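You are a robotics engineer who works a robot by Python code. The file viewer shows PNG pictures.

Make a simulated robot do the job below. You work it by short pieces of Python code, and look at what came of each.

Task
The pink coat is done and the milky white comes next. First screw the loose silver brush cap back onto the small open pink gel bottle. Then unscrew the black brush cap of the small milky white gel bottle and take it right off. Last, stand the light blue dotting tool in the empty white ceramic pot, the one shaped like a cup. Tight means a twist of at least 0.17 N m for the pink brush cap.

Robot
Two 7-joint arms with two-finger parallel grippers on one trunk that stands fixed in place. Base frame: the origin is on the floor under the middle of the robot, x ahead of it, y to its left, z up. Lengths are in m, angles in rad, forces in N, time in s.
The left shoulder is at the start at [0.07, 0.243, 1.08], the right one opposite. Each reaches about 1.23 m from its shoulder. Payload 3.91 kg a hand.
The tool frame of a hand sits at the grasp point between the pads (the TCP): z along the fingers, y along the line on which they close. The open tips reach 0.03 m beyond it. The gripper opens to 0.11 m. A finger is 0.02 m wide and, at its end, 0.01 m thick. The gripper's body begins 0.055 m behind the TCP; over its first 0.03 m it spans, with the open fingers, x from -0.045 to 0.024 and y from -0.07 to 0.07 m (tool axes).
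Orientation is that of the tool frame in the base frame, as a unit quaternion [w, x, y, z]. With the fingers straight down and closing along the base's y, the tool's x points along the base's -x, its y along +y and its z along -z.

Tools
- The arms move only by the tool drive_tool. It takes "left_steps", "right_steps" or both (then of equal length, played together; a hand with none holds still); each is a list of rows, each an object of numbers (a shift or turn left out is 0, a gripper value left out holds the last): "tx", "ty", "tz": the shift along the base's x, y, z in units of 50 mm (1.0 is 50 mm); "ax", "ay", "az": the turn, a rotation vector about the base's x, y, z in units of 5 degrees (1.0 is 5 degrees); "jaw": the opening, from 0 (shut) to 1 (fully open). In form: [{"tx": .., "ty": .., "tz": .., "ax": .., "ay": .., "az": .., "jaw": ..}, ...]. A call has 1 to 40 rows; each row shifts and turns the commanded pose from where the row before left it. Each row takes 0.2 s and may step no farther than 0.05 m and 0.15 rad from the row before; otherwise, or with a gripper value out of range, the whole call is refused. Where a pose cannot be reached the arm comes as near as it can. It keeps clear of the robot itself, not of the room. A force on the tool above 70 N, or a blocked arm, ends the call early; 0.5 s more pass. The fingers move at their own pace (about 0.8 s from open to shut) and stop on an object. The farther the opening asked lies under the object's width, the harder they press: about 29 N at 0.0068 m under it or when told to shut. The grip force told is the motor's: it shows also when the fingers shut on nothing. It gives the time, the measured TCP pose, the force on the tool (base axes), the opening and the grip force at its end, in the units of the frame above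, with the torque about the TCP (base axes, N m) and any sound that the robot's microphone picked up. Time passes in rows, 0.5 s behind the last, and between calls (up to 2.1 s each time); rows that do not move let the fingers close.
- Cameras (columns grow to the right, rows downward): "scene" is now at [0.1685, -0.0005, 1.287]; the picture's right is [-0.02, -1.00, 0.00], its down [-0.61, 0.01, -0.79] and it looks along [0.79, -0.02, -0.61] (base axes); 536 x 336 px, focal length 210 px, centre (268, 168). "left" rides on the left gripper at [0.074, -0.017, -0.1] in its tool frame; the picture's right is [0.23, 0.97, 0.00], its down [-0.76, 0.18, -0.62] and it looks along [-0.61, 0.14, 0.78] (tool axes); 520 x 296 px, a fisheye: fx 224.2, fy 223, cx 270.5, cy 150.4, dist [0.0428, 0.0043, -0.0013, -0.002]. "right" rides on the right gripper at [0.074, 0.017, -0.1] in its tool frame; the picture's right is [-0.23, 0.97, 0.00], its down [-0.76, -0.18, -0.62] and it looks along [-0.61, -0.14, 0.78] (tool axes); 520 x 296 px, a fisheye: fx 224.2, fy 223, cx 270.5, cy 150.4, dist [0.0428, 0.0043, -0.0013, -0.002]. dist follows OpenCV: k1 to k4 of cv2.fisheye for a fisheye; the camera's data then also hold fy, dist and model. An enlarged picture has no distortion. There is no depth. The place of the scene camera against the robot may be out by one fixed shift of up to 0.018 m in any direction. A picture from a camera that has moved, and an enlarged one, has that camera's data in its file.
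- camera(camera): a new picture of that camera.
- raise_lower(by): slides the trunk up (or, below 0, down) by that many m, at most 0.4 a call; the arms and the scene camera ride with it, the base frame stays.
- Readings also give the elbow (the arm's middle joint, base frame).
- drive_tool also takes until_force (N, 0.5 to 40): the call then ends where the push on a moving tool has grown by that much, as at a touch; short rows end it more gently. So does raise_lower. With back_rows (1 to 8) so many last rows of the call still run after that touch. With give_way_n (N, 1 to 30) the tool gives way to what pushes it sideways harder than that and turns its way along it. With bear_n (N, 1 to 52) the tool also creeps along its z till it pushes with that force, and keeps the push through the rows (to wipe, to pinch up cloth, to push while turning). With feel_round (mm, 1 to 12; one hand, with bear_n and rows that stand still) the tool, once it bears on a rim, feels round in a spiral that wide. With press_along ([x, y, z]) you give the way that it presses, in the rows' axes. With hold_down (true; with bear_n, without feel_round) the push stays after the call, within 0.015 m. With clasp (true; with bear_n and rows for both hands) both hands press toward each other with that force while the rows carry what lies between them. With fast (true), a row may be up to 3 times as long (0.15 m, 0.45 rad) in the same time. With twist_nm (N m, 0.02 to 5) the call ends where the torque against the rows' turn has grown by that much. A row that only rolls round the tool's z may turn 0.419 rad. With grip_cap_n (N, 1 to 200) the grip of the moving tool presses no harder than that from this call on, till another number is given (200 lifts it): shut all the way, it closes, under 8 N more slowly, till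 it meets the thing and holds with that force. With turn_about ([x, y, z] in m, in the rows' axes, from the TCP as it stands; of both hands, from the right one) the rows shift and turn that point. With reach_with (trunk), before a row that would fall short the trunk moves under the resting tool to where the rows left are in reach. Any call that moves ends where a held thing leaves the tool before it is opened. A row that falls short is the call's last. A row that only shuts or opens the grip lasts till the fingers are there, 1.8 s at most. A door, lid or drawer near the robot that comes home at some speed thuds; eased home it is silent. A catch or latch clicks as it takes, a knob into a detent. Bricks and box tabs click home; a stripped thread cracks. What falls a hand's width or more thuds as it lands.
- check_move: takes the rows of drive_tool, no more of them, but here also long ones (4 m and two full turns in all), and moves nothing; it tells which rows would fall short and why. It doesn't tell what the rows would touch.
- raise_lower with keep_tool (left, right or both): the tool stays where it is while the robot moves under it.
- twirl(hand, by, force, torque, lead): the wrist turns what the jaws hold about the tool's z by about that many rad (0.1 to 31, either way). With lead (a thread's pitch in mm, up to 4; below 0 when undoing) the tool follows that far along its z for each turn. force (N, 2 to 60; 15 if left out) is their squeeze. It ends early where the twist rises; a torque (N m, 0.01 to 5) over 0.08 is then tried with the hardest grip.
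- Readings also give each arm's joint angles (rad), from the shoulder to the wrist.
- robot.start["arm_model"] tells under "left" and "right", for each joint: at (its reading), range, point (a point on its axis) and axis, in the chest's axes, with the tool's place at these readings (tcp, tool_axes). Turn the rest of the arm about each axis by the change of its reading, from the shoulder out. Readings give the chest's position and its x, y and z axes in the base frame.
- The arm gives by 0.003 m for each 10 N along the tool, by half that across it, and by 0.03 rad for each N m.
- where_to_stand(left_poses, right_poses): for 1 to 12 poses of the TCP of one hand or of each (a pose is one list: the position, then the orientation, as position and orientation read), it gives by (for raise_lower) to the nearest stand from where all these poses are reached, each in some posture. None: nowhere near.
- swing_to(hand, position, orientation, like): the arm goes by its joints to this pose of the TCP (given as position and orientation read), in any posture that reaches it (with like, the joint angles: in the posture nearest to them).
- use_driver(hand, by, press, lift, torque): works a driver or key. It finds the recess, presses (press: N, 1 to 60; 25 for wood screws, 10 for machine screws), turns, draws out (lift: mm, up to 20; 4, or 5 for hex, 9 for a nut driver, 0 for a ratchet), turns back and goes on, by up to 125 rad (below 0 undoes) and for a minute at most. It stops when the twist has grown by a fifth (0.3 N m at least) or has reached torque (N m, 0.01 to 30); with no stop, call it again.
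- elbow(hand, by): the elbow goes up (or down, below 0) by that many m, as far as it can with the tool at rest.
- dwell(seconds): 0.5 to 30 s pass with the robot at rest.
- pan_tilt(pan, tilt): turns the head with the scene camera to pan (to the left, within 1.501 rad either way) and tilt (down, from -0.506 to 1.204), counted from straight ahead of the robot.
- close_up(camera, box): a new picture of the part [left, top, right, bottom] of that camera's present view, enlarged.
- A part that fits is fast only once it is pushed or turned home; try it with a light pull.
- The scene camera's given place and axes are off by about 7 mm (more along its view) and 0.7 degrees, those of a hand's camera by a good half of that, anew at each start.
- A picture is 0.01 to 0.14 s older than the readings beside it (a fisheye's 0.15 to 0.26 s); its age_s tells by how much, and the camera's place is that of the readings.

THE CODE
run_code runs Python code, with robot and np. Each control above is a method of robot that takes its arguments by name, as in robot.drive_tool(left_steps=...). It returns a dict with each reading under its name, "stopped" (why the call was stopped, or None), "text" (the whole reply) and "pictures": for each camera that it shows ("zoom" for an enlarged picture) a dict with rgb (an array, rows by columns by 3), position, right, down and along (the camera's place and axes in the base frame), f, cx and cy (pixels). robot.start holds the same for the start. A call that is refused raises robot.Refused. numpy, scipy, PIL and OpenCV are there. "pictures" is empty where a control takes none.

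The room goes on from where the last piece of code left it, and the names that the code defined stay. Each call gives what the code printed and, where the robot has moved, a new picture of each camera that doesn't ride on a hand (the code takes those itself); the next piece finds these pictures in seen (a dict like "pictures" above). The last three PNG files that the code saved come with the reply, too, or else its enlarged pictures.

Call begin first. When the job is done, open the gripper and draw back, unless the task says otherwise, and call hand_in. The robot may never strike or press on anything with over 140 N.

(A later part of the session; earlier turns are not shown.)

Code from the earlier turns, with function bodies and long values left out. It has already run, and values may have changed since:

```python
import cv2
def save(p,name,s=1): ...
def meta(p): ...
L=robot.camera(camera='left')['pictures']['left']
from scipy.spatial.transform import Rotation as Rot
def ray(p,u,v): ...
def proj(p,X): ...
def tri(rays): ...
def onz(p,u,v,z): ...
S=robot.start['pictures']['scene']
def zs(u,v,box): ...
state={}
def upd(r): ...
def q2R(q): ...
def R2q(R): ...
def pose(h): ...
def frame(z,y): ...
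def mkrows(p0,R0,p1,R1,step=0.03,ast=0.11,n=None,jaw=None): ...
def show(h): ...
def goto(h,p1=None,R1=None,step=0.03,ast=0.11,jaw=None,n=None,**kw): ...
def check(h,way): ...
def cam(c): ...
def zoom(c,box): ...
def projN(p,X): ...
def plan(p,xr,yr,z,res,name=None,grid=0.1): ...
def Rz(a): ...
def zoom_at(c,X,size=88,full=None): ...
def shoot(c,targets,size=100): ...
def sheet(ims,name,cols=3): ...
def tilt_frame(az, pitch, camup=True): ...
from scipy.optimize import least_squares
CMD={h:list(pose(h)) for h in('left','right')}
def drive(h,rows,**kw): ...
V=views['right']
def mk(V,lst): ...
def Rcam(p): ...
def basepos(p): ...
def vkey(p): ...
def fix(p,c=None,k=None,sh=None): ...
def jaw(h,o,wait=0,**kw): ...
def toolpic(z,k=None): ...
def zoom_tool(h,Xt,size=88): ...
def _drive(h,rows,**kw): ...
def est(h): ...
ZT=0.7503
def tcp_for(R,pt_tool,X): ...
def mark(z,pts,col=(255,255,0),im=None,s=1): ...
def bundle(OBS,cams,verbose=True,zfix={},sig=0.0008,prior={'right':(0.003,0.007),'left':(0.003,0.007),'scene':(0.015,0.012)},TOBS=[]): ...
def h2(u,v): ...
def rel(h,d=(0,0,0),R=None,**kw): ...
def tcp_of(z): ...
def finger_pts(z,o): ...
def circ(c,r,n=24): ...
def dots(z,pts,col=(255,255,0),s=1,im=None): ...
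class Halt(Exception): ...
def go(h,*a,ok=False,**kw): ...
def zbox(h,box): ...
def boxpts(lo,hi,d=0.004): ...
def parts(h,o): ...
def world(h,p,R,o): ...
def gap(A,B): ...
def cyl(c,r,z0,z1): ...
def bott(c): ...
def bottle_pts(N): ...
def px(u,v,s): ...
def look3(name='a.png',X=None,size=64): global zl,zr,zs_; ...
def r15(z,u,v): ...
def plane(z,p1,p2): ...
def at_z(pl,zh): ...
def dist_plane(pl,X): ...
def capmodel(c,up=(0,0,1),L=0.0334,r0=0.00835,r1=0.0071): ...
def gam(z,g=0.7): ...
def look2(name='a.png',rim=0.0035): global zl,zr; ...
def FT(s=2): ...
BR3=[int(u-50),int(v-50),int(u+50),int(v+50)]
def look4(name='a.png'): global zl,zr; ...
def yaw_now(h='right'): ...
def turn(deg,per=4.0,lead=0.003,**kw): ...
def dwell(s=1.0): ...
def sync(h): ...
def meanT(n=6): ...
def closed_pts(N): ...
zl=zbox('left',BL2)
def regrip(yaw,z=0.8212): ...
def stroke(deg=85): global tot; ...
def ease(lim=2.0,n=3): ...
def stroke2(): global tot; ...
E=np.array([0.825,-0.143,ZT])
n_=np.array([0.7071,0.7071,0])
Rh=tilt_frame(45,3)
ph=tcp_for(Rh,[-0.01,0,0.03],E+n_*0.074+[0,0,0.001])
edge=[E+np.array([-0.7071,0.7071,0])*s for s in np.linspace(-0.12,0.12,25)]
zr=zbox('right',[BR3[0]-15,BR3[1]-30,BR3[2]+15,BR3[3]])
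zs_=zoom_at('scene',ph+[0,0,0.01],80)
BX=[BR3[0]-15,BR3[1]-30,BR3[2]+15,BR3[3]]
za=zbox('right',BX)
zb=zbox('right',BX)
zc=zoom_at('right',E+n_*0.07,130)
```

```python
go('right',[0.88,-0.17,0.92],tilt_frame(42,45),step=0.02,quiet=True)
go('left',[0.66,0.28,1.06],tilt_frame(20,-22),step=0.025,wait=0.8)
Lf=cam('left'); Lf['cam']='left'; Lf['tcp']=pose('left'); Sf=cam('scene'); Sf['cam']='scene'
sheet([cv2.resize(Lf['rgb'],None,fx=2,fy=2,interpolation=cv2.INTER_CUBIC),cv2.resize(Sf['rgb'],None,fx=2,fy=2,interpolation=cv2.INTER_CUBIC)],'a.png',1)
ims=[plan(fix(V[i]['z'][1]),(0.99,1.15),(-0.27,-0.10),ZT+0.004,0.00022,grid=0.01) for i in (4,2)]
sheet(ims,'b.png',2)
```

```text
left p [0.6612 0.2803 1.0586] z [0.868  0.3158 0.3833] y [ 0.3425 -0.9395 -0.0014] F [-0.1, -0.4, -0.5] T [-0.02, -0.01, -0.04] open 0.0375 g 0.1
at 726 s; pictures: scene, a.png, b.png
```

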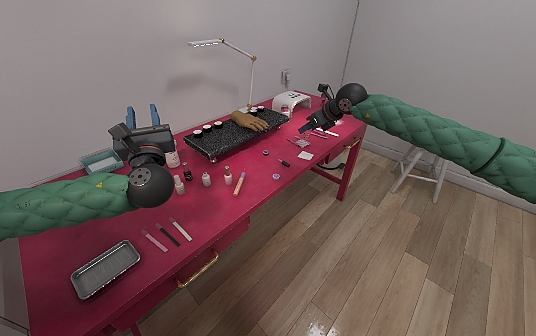

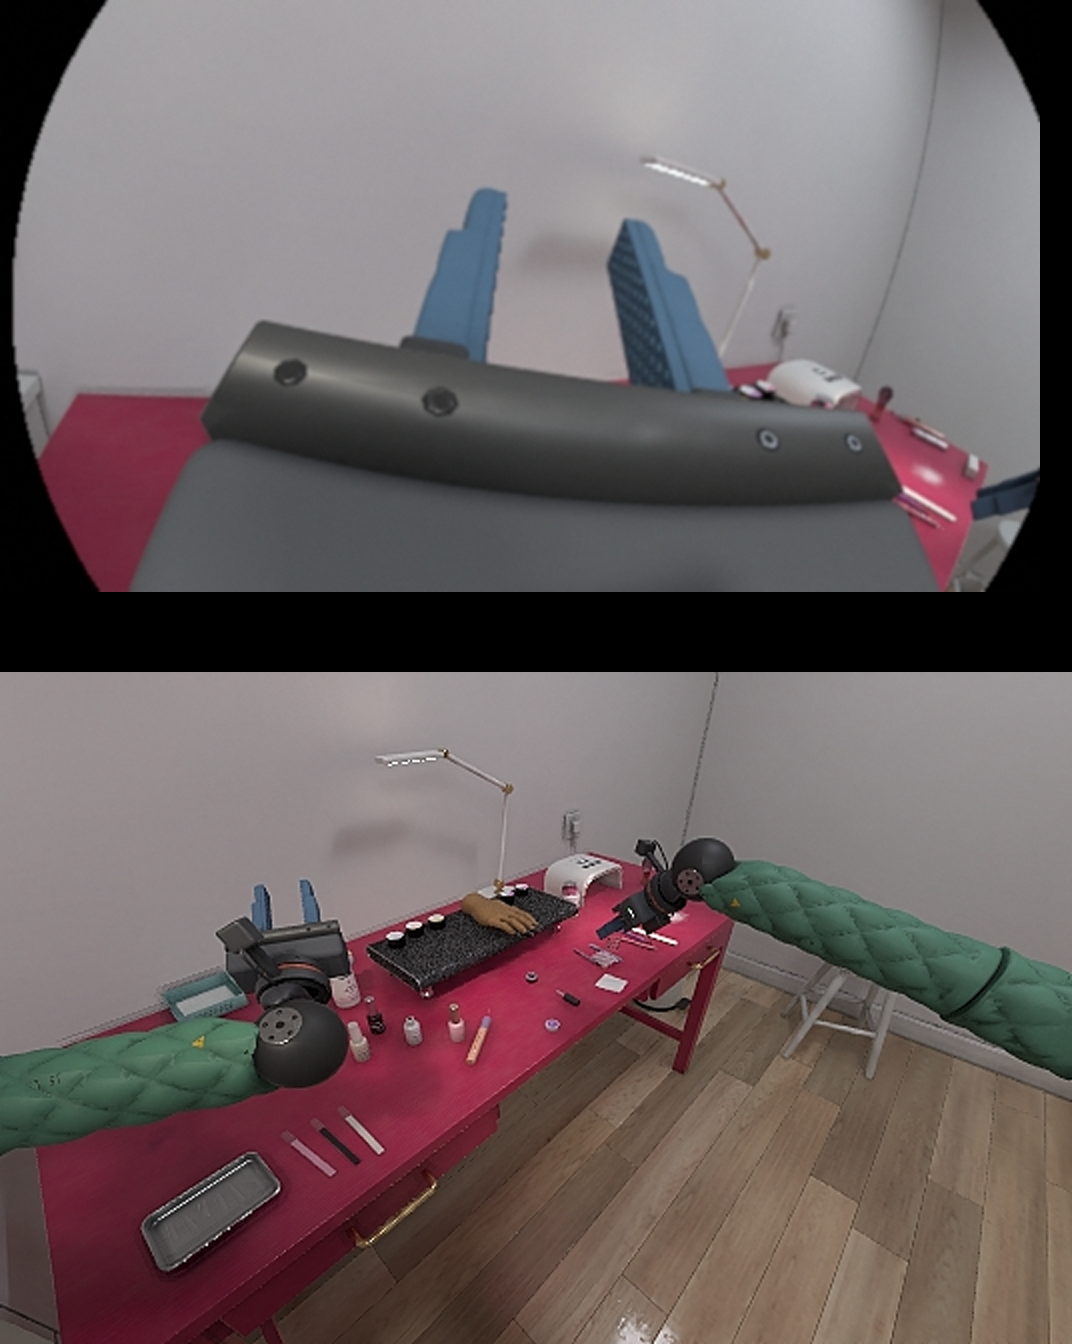

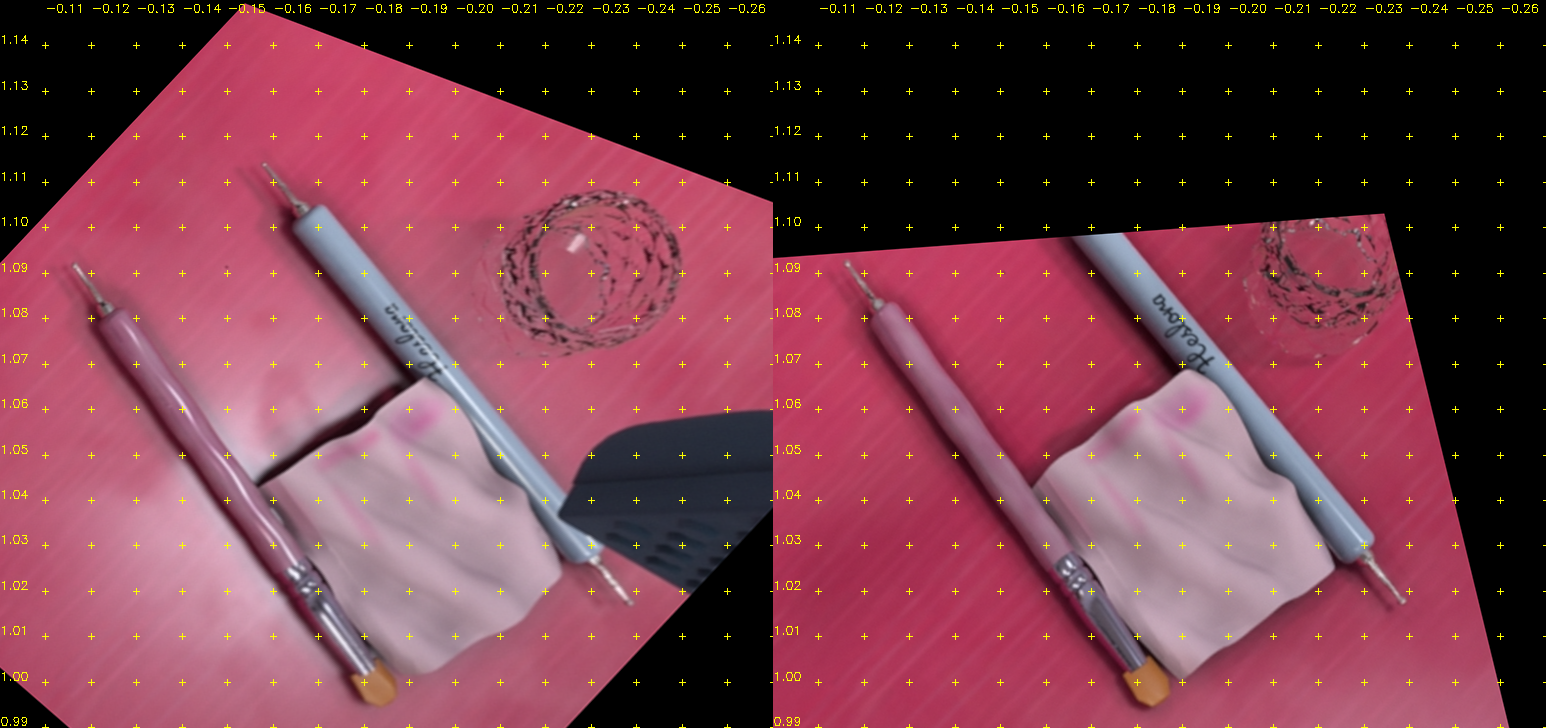

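```python
print('lamp end',tri([ray(fix(Lf),645/2,160/2),ray(fix(Sf),377/2,87/2)]),'joint',tri([ray(fix(Lf),720/2,184/2),ray(fix(Sf),445/2,81/2)]))
print('table back corner',onz(fix(Lf),78/2,395/2,ZT),onz(fix(dict(S,cam='scene')),13,196,ZT),onz(fix(Sf),590/2,(851-672)/2,ZT))
pv=[]
for p,R in [([0.74,0.38,1.03],tilt_frame(35,25)),([0.80,0.50,1.02],tilt_frame(30,55))]:
    go('left',p,R,step=0.025,wait=0.8)
    pv.append(zoom_at('left',[0.93,0.52,0.80],150))
pv.append(zoom_at('scene',[0.93,0.52,0.80],70))
sheet([dots(z,[],s=1.5)[:,:780] for z in pv],'a.png',2)
```

```text
lamp end (array([1.1773, 0.2938, 1.1445]), array([0.0011, 0.0011])) joint (array([1.2806, 0.1718, 1.1454]), array([0.0003, 0.0003]))
table back corner [0.7222 0.8557 0.7503] [0.716  0.8507 0.7503] [ 1.8688 -0.2656  0.7503]
left p [0.7407 0.3791 1.0313] z [ 0.7456  0.5205 -0.4162] y [ 0.5712 -0.8208 -0.0032] F [-0.5, 0.2, -0.1] T [0.0, -0.01, 0.01] open 0.0375 g 0.1
left p [0.8021 0.5011 1.0205] z [ 0.5034  0.2865 -0.8151] y [ 0.4983 -0.867   0.003 ] F [0.4, 0.6, -0.2] T [0.0, 0.01, 0.01] open 0.0375 g 0.2
at 732 s; pictures: scene, a.png
```

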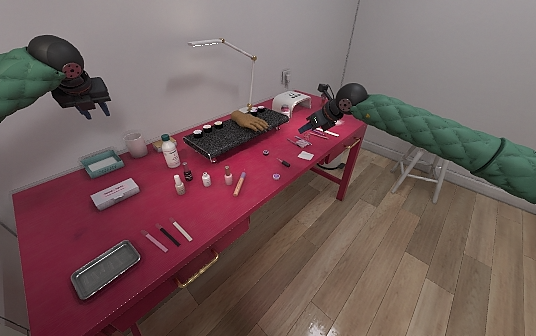

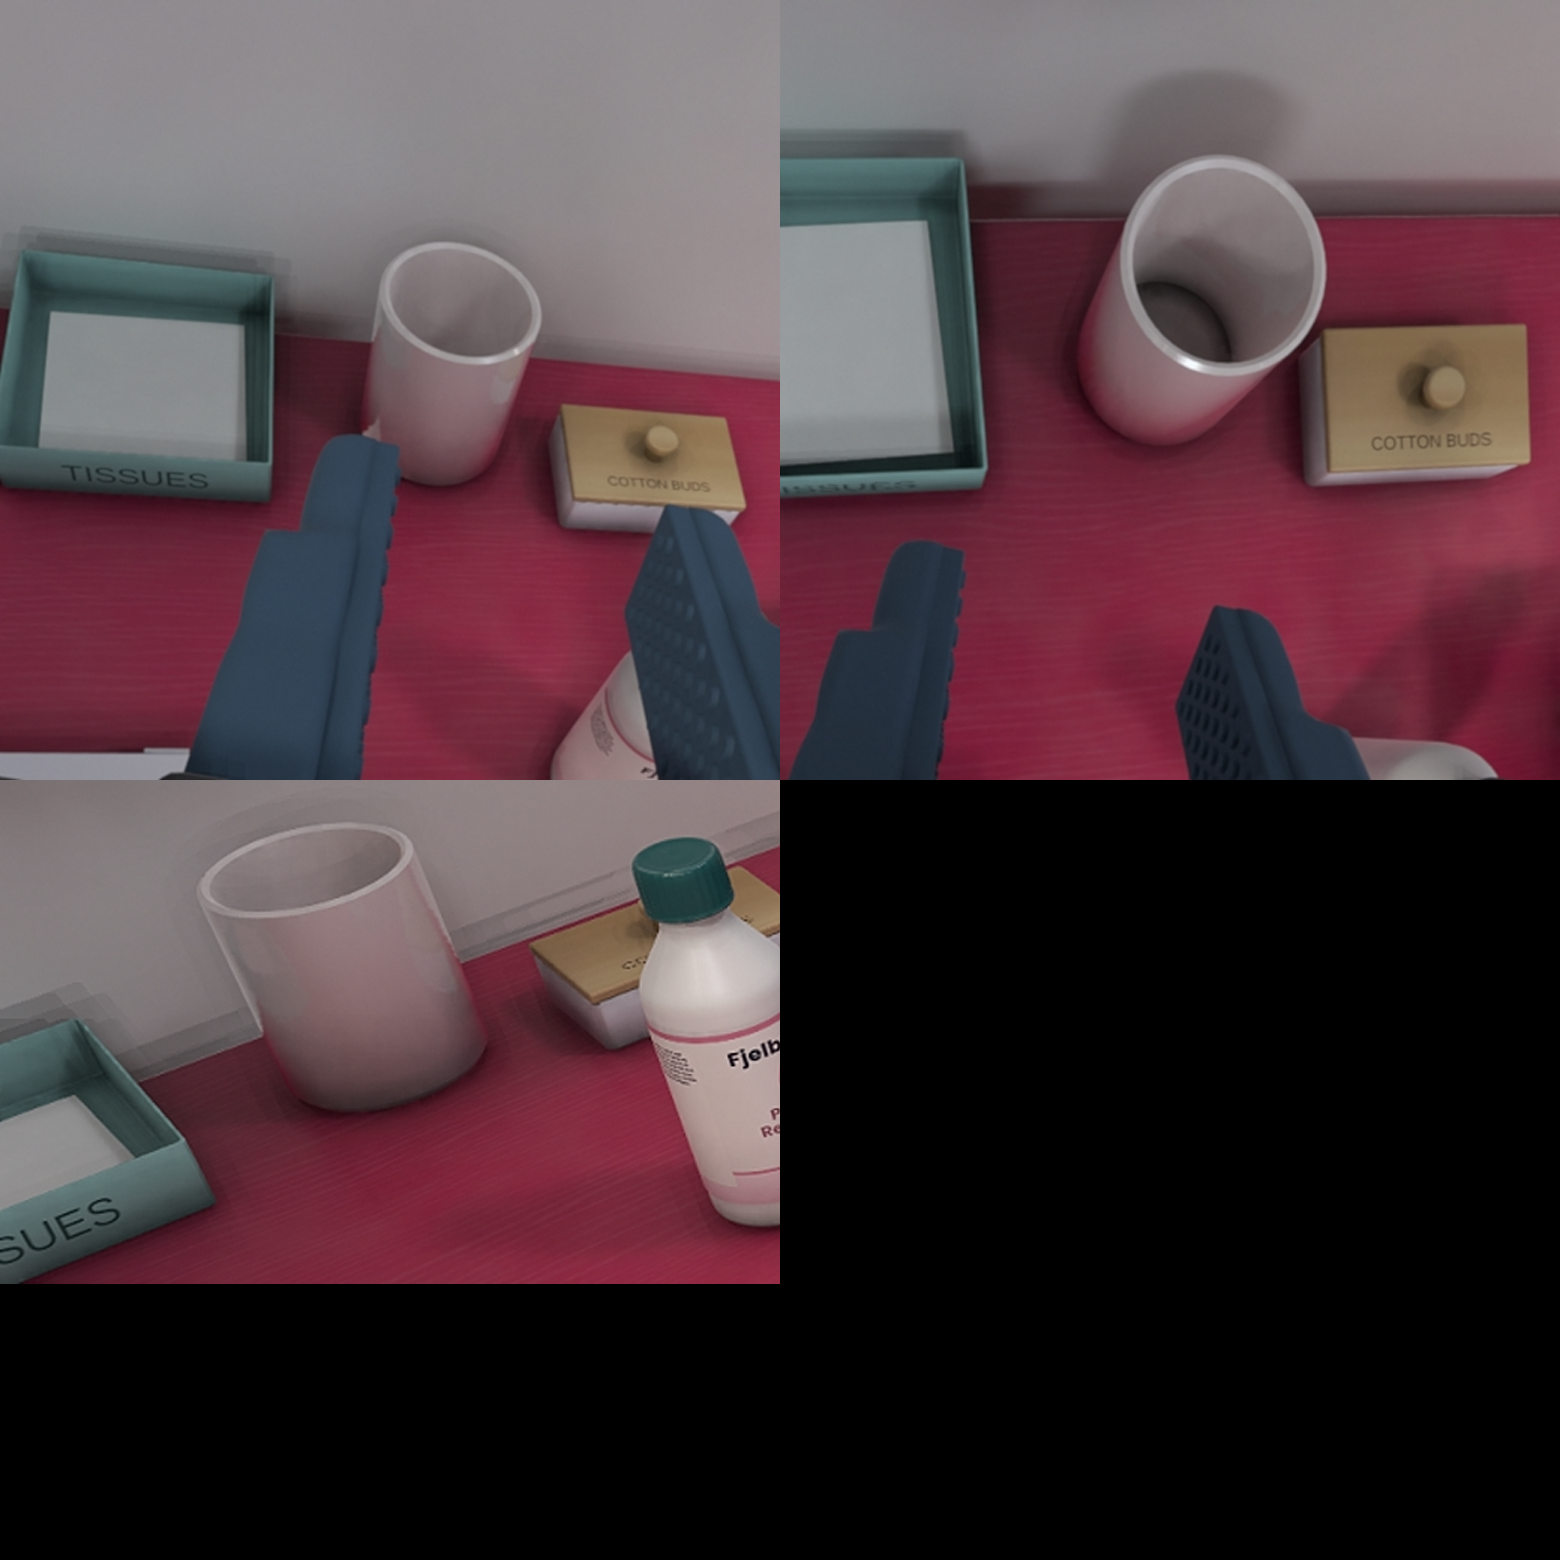

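```python
rim=[[(445,243),(541,313),(470,364),(380,298)],[(440,155),(546,268),(450,375),(341,262)],[(350,43),(414,72),(260,137),(199,110)]]
def rr(x):
    r=[]
    for z,ps in zip(pv,rim):
        for u,v in ps:
            X=onz(fix(z),*px(u,v,1.5),x[2]); r.append(np.hypot(X[0]-x[0],X[1]-x[1])-x[3])
    return r
s=least_squares(rr,[0.94,0.54,0.85,0.038]); POT=s.x; print('pot',POT,np.round(np.array(s.fun)*1e3,1))
w1=onz(fix(pv[1]),*px(200,218,1.5),ZT); w2=onz(fix(pv[1]),*px(770,215,1.5),ZT); print('back edge',w1,w2,w1[:2].sum(),w2[:2].sum(),'pot dist',(w1[:2].sum()-POT[0]-POT[1])*0.707)
print('remover top',tri([r15(pv[2],677,76),ray(fix(dict(L,cam='left')),393/2,304/2)]))
b0=np.array([1.027,-0.230,ZT+0.0045]); b1_=np.array([1.103,-0.168,ZT+0.0045]); u_=(b1_-b0)/np.linalg.norm(b1_-b0); azb=np.degrees(np.arctan2(u_[1],u_[0])); print(azb,np.linalg.norm(b1_-b0))
G=b0+u_*0.086
for pitch in(90,80,70):
    Rb=tilt_frame(azb,pitch); print(pitch); check('right',[(G+[0,0,0.12],Rb),(tcp_for(Rb,[0,0,0.0255],G),Rb)])
```

```text
pot [0.971  0.5389 0.8322 0.0351] [ 0.9 -0.6 -0.8  1.  -0.3  0.2  0.6  0.3 -0.4  0.7 -0.2 -1.4]
back edge [0.9608 0.6296 0.7503] [1.1376 0.4519 0.7503] 1.5904098520393384 1.5894553819990347 pot dist 0.056885480106678404
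remover top (array([0.8811, 0.3602, 0.8833]), array([0.0023, 0.0023]))
39.207203504967815 0.09808159868191388
90
every row is in reach
80
every row is in reach
70
every row is in reach
at 732 s; pictures: scene
```

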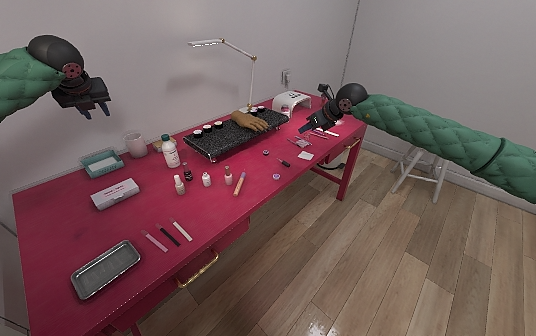

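```python
go('left',[0.66,0.32,1.03],tilt_frame(-10,35),step=0.03,quiet=True)
Rb=tilt_frame(azb,90); tb=np.array([-u_[1],u_[0],0])
sync('right')
go('right',[1.0,-0.2,0.92],tilt_frame(azb,75),step=0.025,jaw=0.018/0.11,quiet=True)
go('right',G+[0,0,0.11],Rb,step=0.02,quiet=True)
go('right',G+[0,0,0.055],Rb,step=0.01,until_force=5,wait=1); print(state['right_joint angles'],state['right_elbow'])
zr=zoom_at('right',G-u_*0.02,140)
im=plan(fix(zr),(1.02,1.13),(-0.25,-0.14),ZT+0.0045,0.00015,grid=0.01)
for X in finger_pts(zr,state['right_opening']): cv2.drawMarker(im,(int((-0.14-X[1])/0.00015),int((1.13-X[0])/0.00015)),(0,255,255),0,9)
sheet([im,dots(zoom_at('scene',G+[0,0,0.04],80),[],s=1.4)],'a.png',2)
```

```text
right p [ 1.095  -0.1733  0.8101] z [-0.0057 -0.002  -1.    ] y [ 0.6314 -0.7755 -0.002 ] F [-0.2, -0.1, 0.1] T [-0.01, -0.01, 0.0] open 0.0176 g 0.0
[1.461, 0.204, -1.419, 0.567, -1.738, 1.545, -0.328] [0.6009, -0.3161, 1.0276]
at 741 s; pictures: scene, a.png
```

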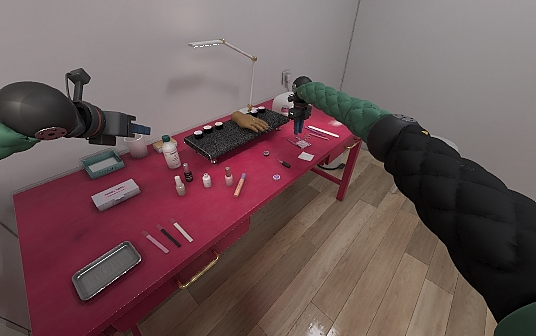

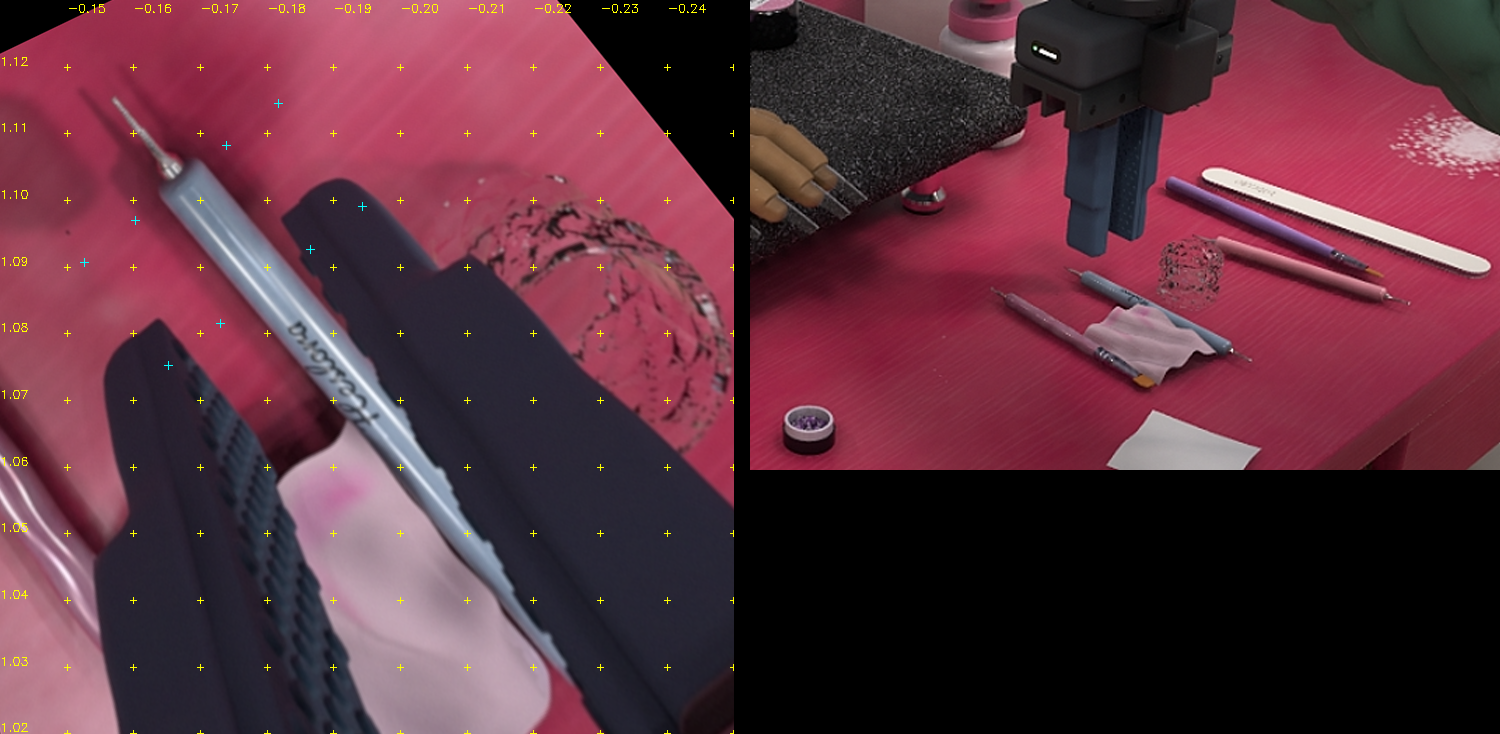

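```python
rel('right',-u_*0.0015-tb*0.0006+[0,0,-0.022],step=0.003,until_force=3,wait=0.6)
za=zoom_tool('right',[0,0,0.03],110)
r=rel('right',[0,0,-0.011],step=0.0006,until_force=2.5,wait=0.6,ok=True); print(est('right')[0])
rel('right',[0,0,0.0004],quiet=True,wait=0.5)
f=cam('right'); u,v=proj(toolpic(dict(f,cam='right')),[-0.025,0,0.026]); BR4=[int(u-62),int(v-66),int(u+62),int(v+58)]
zb=zbox('right',BR4)
jaw('right',0,grip_cap_n=12,wait=0.8); show('right')
zc=zbox('right',BR4)
sheet([gam(za),gam(zb),gam(zc),zoom_at('scene',G-u_*0.03,50)],'a.png',2)
```

```text
right p [ 1.0908 -0.1755  0.787 ] z [-0.0057 -0.002  -1.    ] y [ 0.6314 -0.7755 -0.002 ] F [-0.1, -0.7, -0.5] T [0.03, 0.0, 0.03] open 0.0176 g 0.0
STOPPED stopped in row 16 (right hand): the force on the tool changed by as much as was asked; the commanded pose now lies on the row's line, as far along as the tool got
  | stopped in row 16 (right hand): the force on the tool changed by as much as was asked; the commanded pose now lies on the row's line, as far along as the tool got
right p [ 1.0921 -0.1752  0.7801] z [-0.0057 -0.002  -1.    ] y [ 0.6314 -0.7755 -0.002 ] F [-0.4, 0.3, 0.6] T [-0.02, -0.02, 0.01] open 0.0176 g 0.1
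[ 1.0932 -0.1758  0.78  ]
right open 0.0071 grip 23.0
right p [ 1.0943 -0.1766  0.7796] z [-0.0019 -0.0007 -1.    ] y [ 0.6314 -0.7755 -0.0007] F [-0.5, -0.4, 0.1] T [0.0, -0.03, 0.03] open 0.0071 g 23.0
at 751 s; pictures: scene, a.png
```

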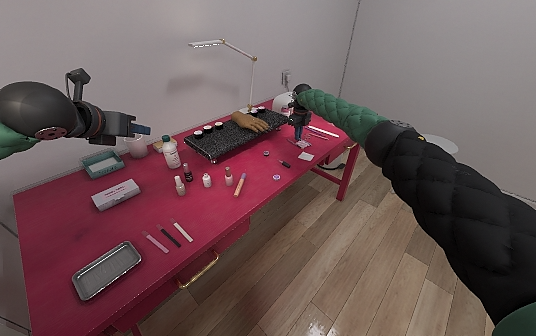

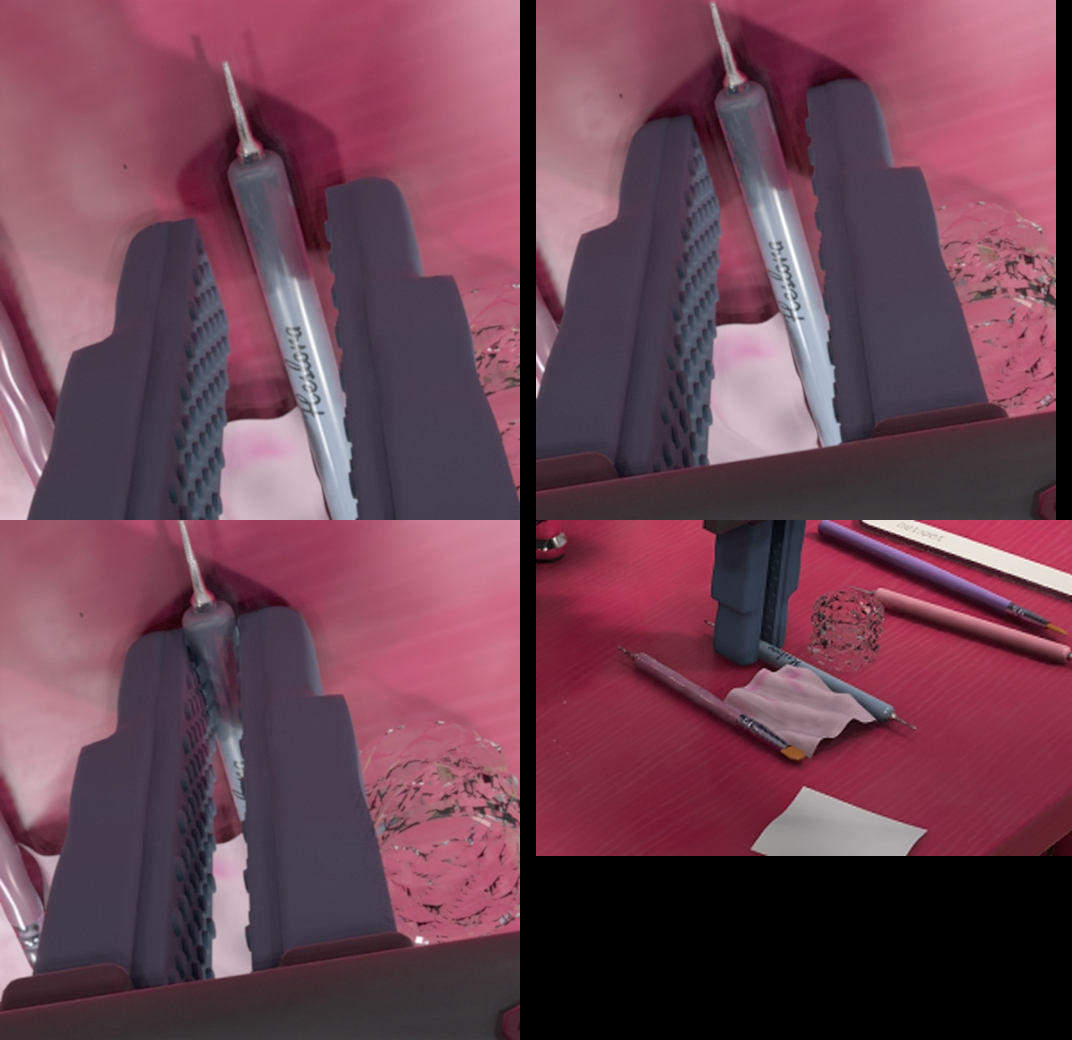

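```python
rel('right',-tb*0.002+[0,0,0.0012],Rz(4)@CMD['right'][1],n=6,wait=0.6,quiet=True)
ims=[zoom_at('scene',G-u_*0.04,46)]
rel('right',[0,0,0.005],step=0.001,wait=0.8); ims.append(zoom_at('scene',G-u_*0.04,46))
rel('right',[0,0,0.010],step=0.002,wait=0.8); ims.append(zoom_at('scene',G-u_*0.04,46))
sheet(ims+[gam(zbox('right',BR4))],'a.png',2)
```

```text
right p [ 1.0935 -0.1771  0.7861] z [-0.0026  0.0011 -1.    ] y [ 0.6843 -0.7292 -0.0026] F [0.0, -0.5, 0.1] T [0.0, 0.0, -0.01] open 0.0071 g 22.6
right p [ 1.0944 -0.1755  0.7979] z [-0.0026  0.0011 -1.    ] y [ 0.6843 -0.7292 -0.0026] F [-0.6, 0.7, -0.5] T [0.02, 0.01, -0.01] open 0.0071 g 22.9
at 758 s; pictures: scene, a.png
```

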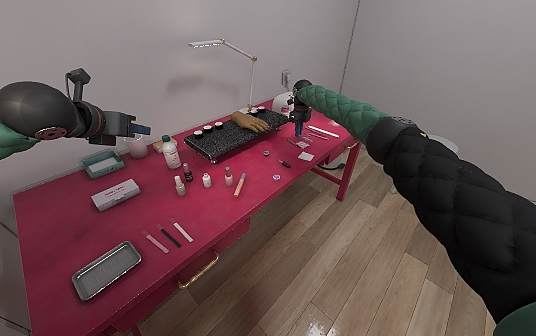

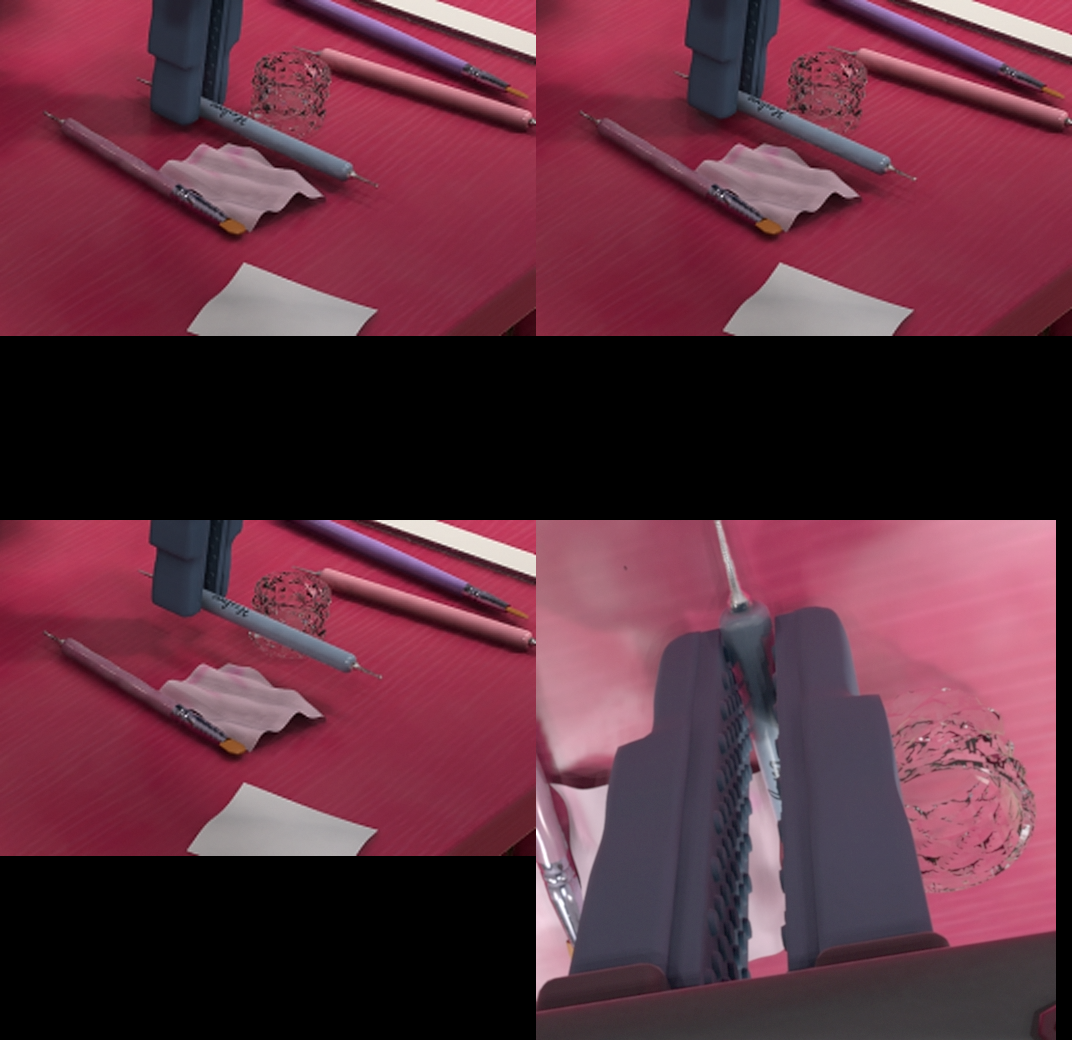

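```python
rel('right',[0,0,0.05],step=0.008,quiet=True)
go('right',[1.0,-0.15,0.93],tilt_frame(25,90),step=0.012,ast=0.06,quiet=True)
go('right',[0.86,-0.06,0.955],tilt_frame(-45,90),step=0.012,ast=0.06,wait=0.6)
pr,Rr=est('right'); uu=Rr[:,0]
hend=pr+Rr@[-0.085,0,0.0255]; print('handle end',hend)
RH=tilt_frame(-45,0)
pH=tcp_for(RH,[0,0,0.006],hend)
check('left',[(pH-uu*0.1+[0,0,0.03],RH),(pH,RH)])
print(gap(world('left',pH,RH,0.025),world('right',pr,Rr,0.007)))
sync('left')
go('left',pH-uu*0.11+[0,0,0.04],RH,step=0.025,jaw=0.026/0.11,quiet=True)
go('left',pH-uu*0.055,RH,step=0.015,wait=1); print(state['left_elbow'])
zl=zoom_at('left',hend+uu*0.03,110); zs_=zoom_at('scene',hend+uu*0.02,80)
line=[hend+uu*s for s in(-0.0135,0,0.025,0.05,0.075)]
sheet([dots(zl,line,s=1.5),dots(zs_,line,s=1.5)[:,:780]],'a.png',2)
```

```text
right p [ 0.8604 -0.0628  0.9565] z [ 0.0077 -0.0075 -0.9999] y [-0.7061 -0.7081 -0.0001] F [-0.1, -0.5, 0.0] T [0.03, -0.02, 0.04] open 0.0071 g 23.0
handle end [ 0.8005 -0.0017  0.9302]
every row is in reach
(0.0495, 'f-1', 'f-1')
STOPPED stopped in row 4 (left hand): the arm was blocked (forearm on something outside); the commanded pose is now the measured one
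  | the left forearm leant on something, up to 81 N
  | hardest press of base, trunk or arm so far: 65 N
  | stops so far: 1
  | stopped in row 4 (left hand): the arm was blocked (forearm on something outside); the commanded pose is now the measured one
left p [0.7348 0.0684 0.9587] z [ 0.7137 -0.7004 -0.0029] y [-0.7004 -0.7137 -0.0034] F [-0.7, -0.8, 0.6] T [0.0, -0.05, 0.0] open 0.0253 g 0.2
left p [0.7348 0.0684 0.9587] z [ 0.7137 -0.7004 -0.0029] y [-0.7004 -0.7137 -0.0034] F [-0.7, -0.8, 0.6] T [0.0, -0.05, 0.0] open 0.0253 g 0.2
Traceback (most recent call last):
  File "code91", line 13, in <module>
    go('left',pH-uu*0.055,RH,step=0.015,wait=1); print(state['left_elbow'])
    ~~^^^^^^^^^^^^^^^^^^^^^^^^^^^^^^^^^^^^^^^^^
  File "code34", line 6, in go
    if r['stopped'] and not ok: show(h); raise Halt(r['stopped'])
                                         ^^^^^^^^^^^^^^^^^^^^^^^^
Halt: stopped in row 4 (left hand): the arm was blocked (forearm on something outside); the commanded pose is now the measured one
at 774 s; hardest press of base, trunk or arm so far: 65 N; pictures: scene
```

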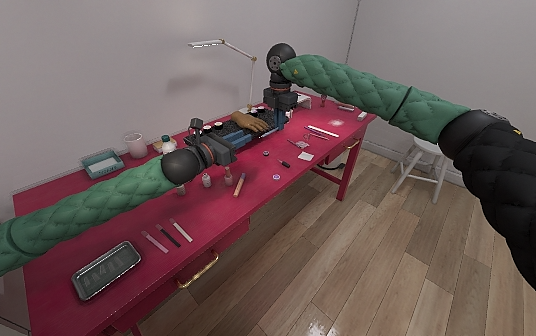

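```python
print(state['left_elbow'],state['left_joint angles'],state['chest position'],state['right_opening'])
p,R=pose('left'); print('wrist',p-R[:,2]*0.19)
z=zoom('scene',[0,130,260,336]); save(z,'a.png',2)
```

```text
[0.3686, 0.6315, 0.8507] [0.86, 0.864, -0.991, 2.211, 0.183, -0.464, -2.173] [0.0105, 0.0012, 1.0792] 0.0071
wrist [0.5992 0.2015 0.9593]
at 774 s; hardest press of base, trunk or arm so far: 65 N; pictures: a.png
```

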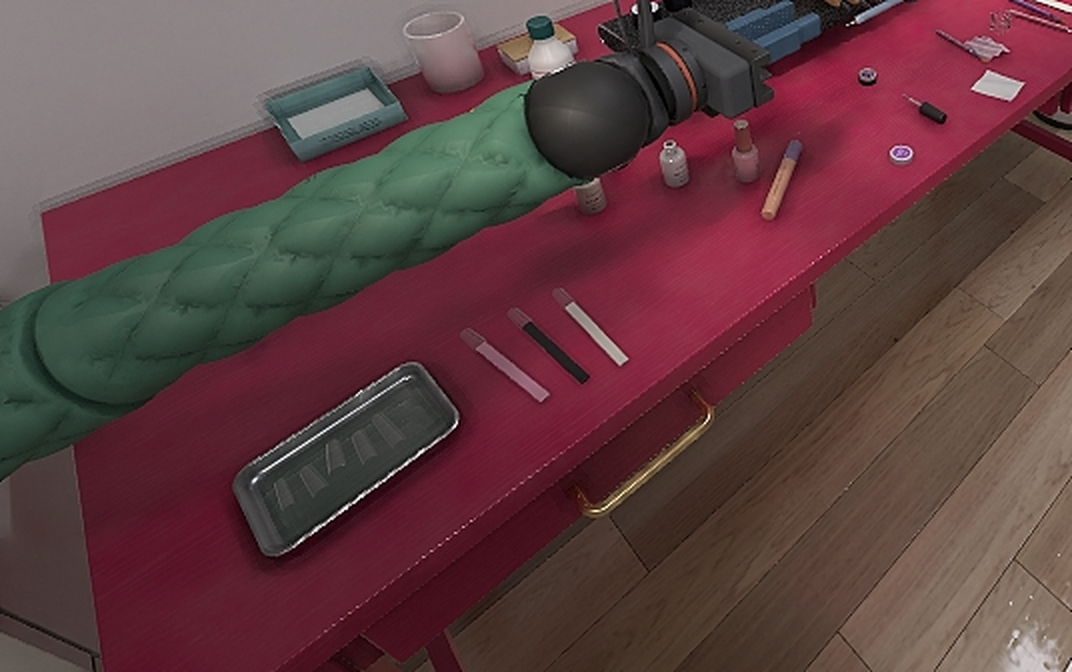

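```python
r=upd(robot.pan_tilt(pan=1.0,tilt=0.7)); print(r['text']); dwell(0.5)
Sg=cam('scene'); Sg['cam']='scene'; save(Sg,'a.png',2.4)
```

```text
time: 775.3
left_position: [0.7349, 0.0684, 0.9586]
left_orientation: [0.266, 0.655, -0.269, 0.654]
left_force: [0.3, -0.4, -0.3]
left_torque: [-0.02, 0.02, -0.02]
left_opening: 0.0253
left_grasp_force: 0.0
left_joint angles: [0.86, 0.864, -0.991, 2.211, 0.183, -0.464, -2.173]
left_elbow: [0.3686, 0.6315, 0.8507]
right_position: [0.8591, -0.0615, 0.9573]
right_orientation: [0.002, 0.924, -0.382, 0.005]
right_force: [0.2, 0.7, 0.6]
right_torque: [-0.01, -0.01, 0.01]
right_opening: 0.0071
right_grasp_force: 22.8
right_joint angles: [1.496, 0.483, -1.321, 1.532, -1.665, 1.782, 1.815]
right_elbow: [0.5636, -0.4627, 1.0557]
trunk travel left (down, up): [-0.526, 0.414]
chest position: [0.0105, 0.0012, 1.0792]
chest axes: [[1.0, 0.0, -0.01], [0.0, 1.0, -0.0013], [0.01, 0.0013, 0.9999]]
head pan, tilt: [1.0, 0.7]
hardest press of base, trunk or arm so far: 65 N
stops so far: 1
at 776 s; hardest press of base, trunk or arm so far: 65 N; pictures: scene, a.png
```

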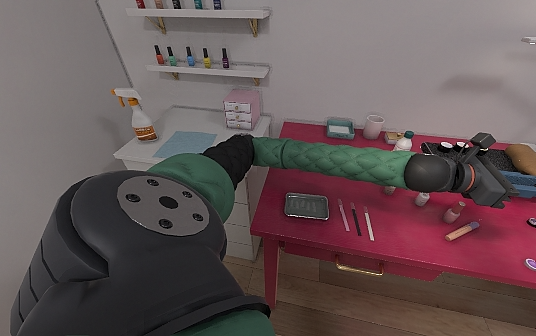

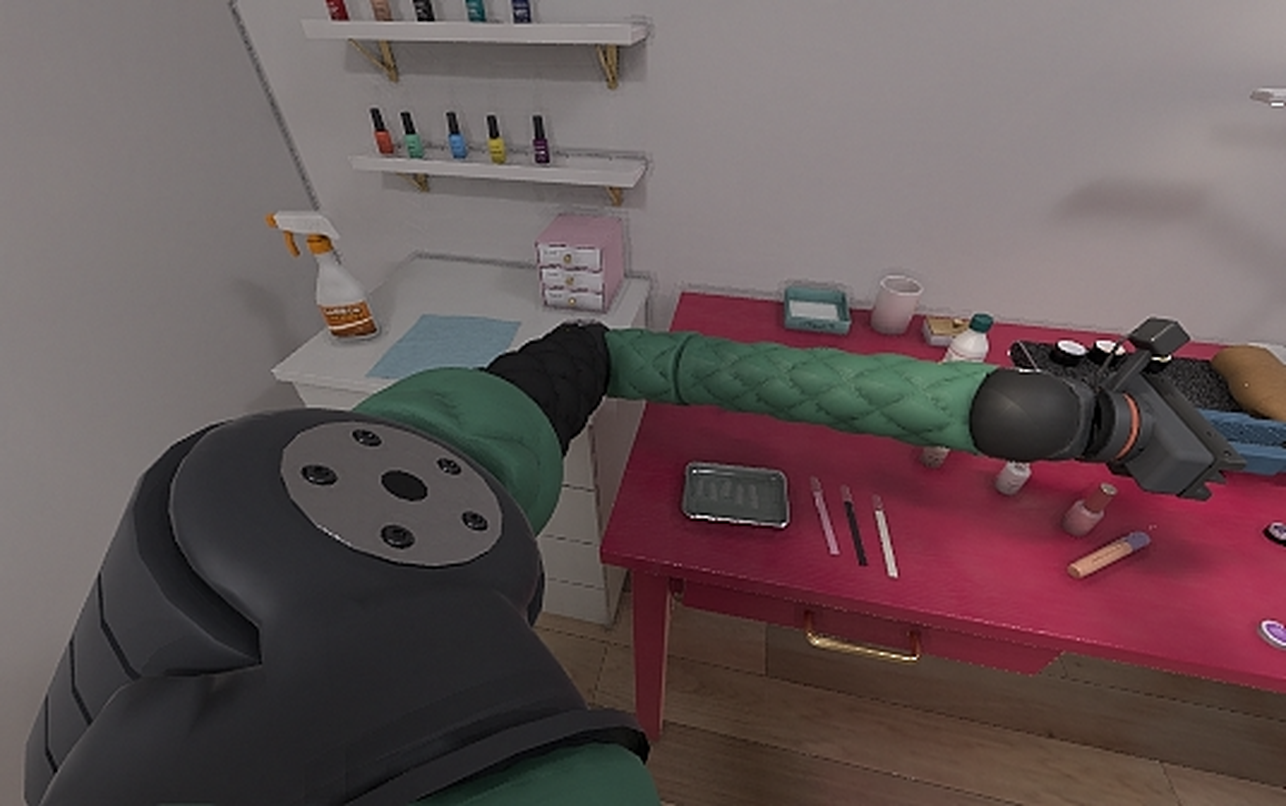

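```python
r=upd(robot.elbow(hand='left',by=0.16)); print(r['text']); dwell(0.6)
Sg=cam('scene'); Sg['cam']='scene'
z=zoom('scene',[100,70,300,230]); save(z,'a.png',2)
```

```text
time: 777.9
left_position: [0.735, 0.0686, 0.9586]
left_orientation: [0.268, 0.655, -0.268, 0.654]
left_force: [-0.4, -0.6, 0.1]
left_torque: [-0.03, 0.02, -0.01]
left_opening: 0.0253
left_grasp_force: 0.1
left_joint angles: [1.381, 0.956, -1.599, 2.213, -0.358, -0.497, -1.401]
left_elbow: [0.4061, 0.6635, 1.0135]
right_position: [0.8593, -0.0614, 0.9574]
right_orientation: [0.002, 0.924, -0.382, 0.005]
right_force: [0.4, 0.3, -0.9]
right_torque: [0.01, 0.0, -0.02]
right_opening: 0.0071
right_grasp_force: 23.1
right_joint angles: [1.499, 0.483, -1.319, 1.532, -1.663, 1.784, 1.815]
right_elbow: [0.5616, -0.4641, 1.0524]
trunk travel left (down, up): [-0.526, 0.414]
chest position: [0.0109, 0.0026, 1.077]
chest axes: [[0.9999, 0.0001, -0.0103], [-0.0001, 1.0, -0.0013], [0.0103, 0.0013, 0.9999]]
head pan, tilt: [1.0, 0.7]
hardest press of base, trunk or arm so far: 65 N
stops so far: 1
at 778 s; hardest press of base, trunk or arm so far: 65 N; pictures: scene, a.png
```

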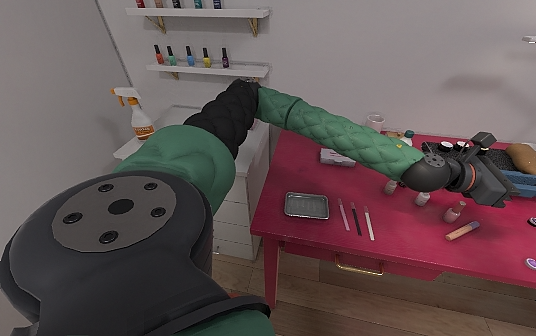

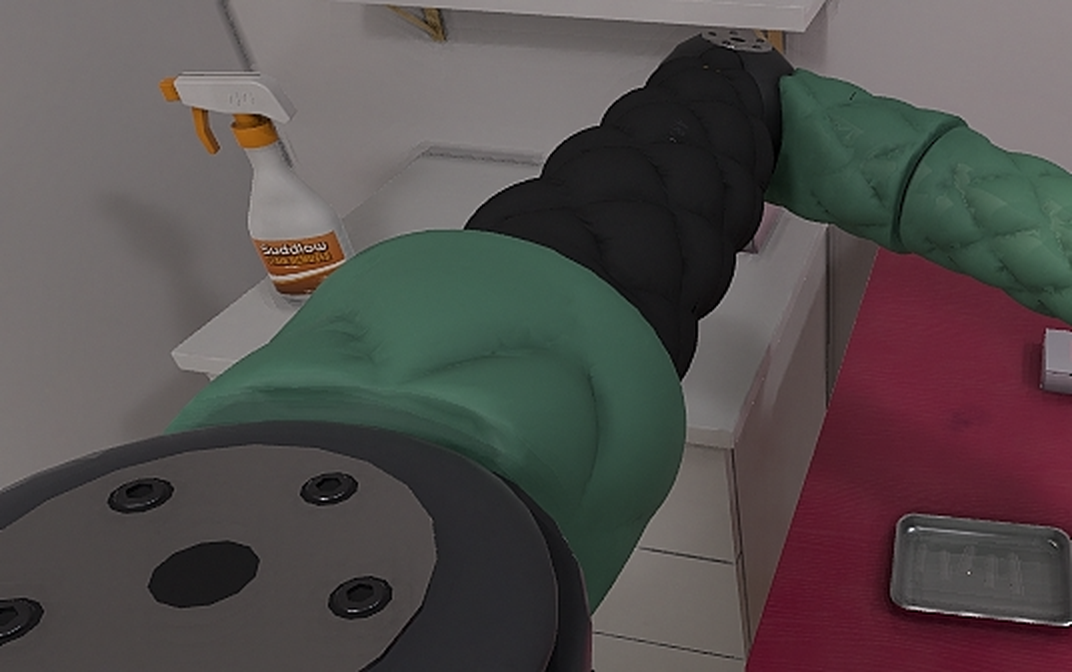

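```python
upd(robot.pan_tilt(pan=-0.021,tilt=0.644))
def goL(p1,R1=None,seg=0.025,aseg=0.2,wait=0,zmin=0.97,**kw):
    p0,R0=CMD['left']; p1=np.array(p1,float); R1=R0 if R1 is None else R1
    rv=Rot.from_matrix(R1@R0.T).as_rotvec(); n=max(1,int(np.ceil(max(np.linalg.norm(p1-p0)/seg,np.linalg.norm(rv)/aseg))))
    for i in range(1,n+1):
        r=go('left',p0+(p1-p0)*i/n,Rot.from_rotvec(rv*i/n).as_matrix()@R0,quiet=True,**kw)
        if r['stopped']: break
        if state['left_elbow'][2]<zmin:
            print('elbow',state['left_elbow'],'raise'); rr_=upd(robot.elbow(hand='left',by=0.06))
            if rr_['stopped'] or state['left_elbow'][2]<zmin-0.02: raise Halt('elbow')
    if wait: dwell(wait)
    show('left'); print('elbow',state['left_elbow']); return r
dwell(0.5); sync('left')
pr,Rr=est('right'); uu=Rr[:,0]; hend=pr+Rr@[-0.085,0,0.0255]; pH=tcp_for(RH,[0,0,0.006],hend)
goL(pH-uu*0.055,RH,step=0.008,wait=1)
zl=zoom_at('left',hend+uu*0.03,110); zs_=zoom_at('scene',hend+uu*0.02,80)
line=[hend+uu*s for s in(-0.0135,0,0.025,0.05,0.075)]
sheet([dots(zl,line,s=1.5),dots(zs_,line,s=1.5)[:,:780]],'a.png',2)
```

```text
| hardest press of base, trunk or arm so far: 65 N
  | stops so far: 1
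  | hardest press of base, trunk or arm so far: 65 N
  | stops so far: 1
left p [0.7566 0.0416 0.9301] z [ 0.7084 -0.7058 -0.0024] y [-0.7058 -0.7084 -0.0021] F [0.9, 0.0, 1.0] T [-0.03, -0.02, 0.02] open 0.0253 g 0.1
elbow [0.4309, 0.6383, 0.9905]
at 784 s; hardest press of base, trunk or arm so far: 65 N; pictures: scene, a.png
```

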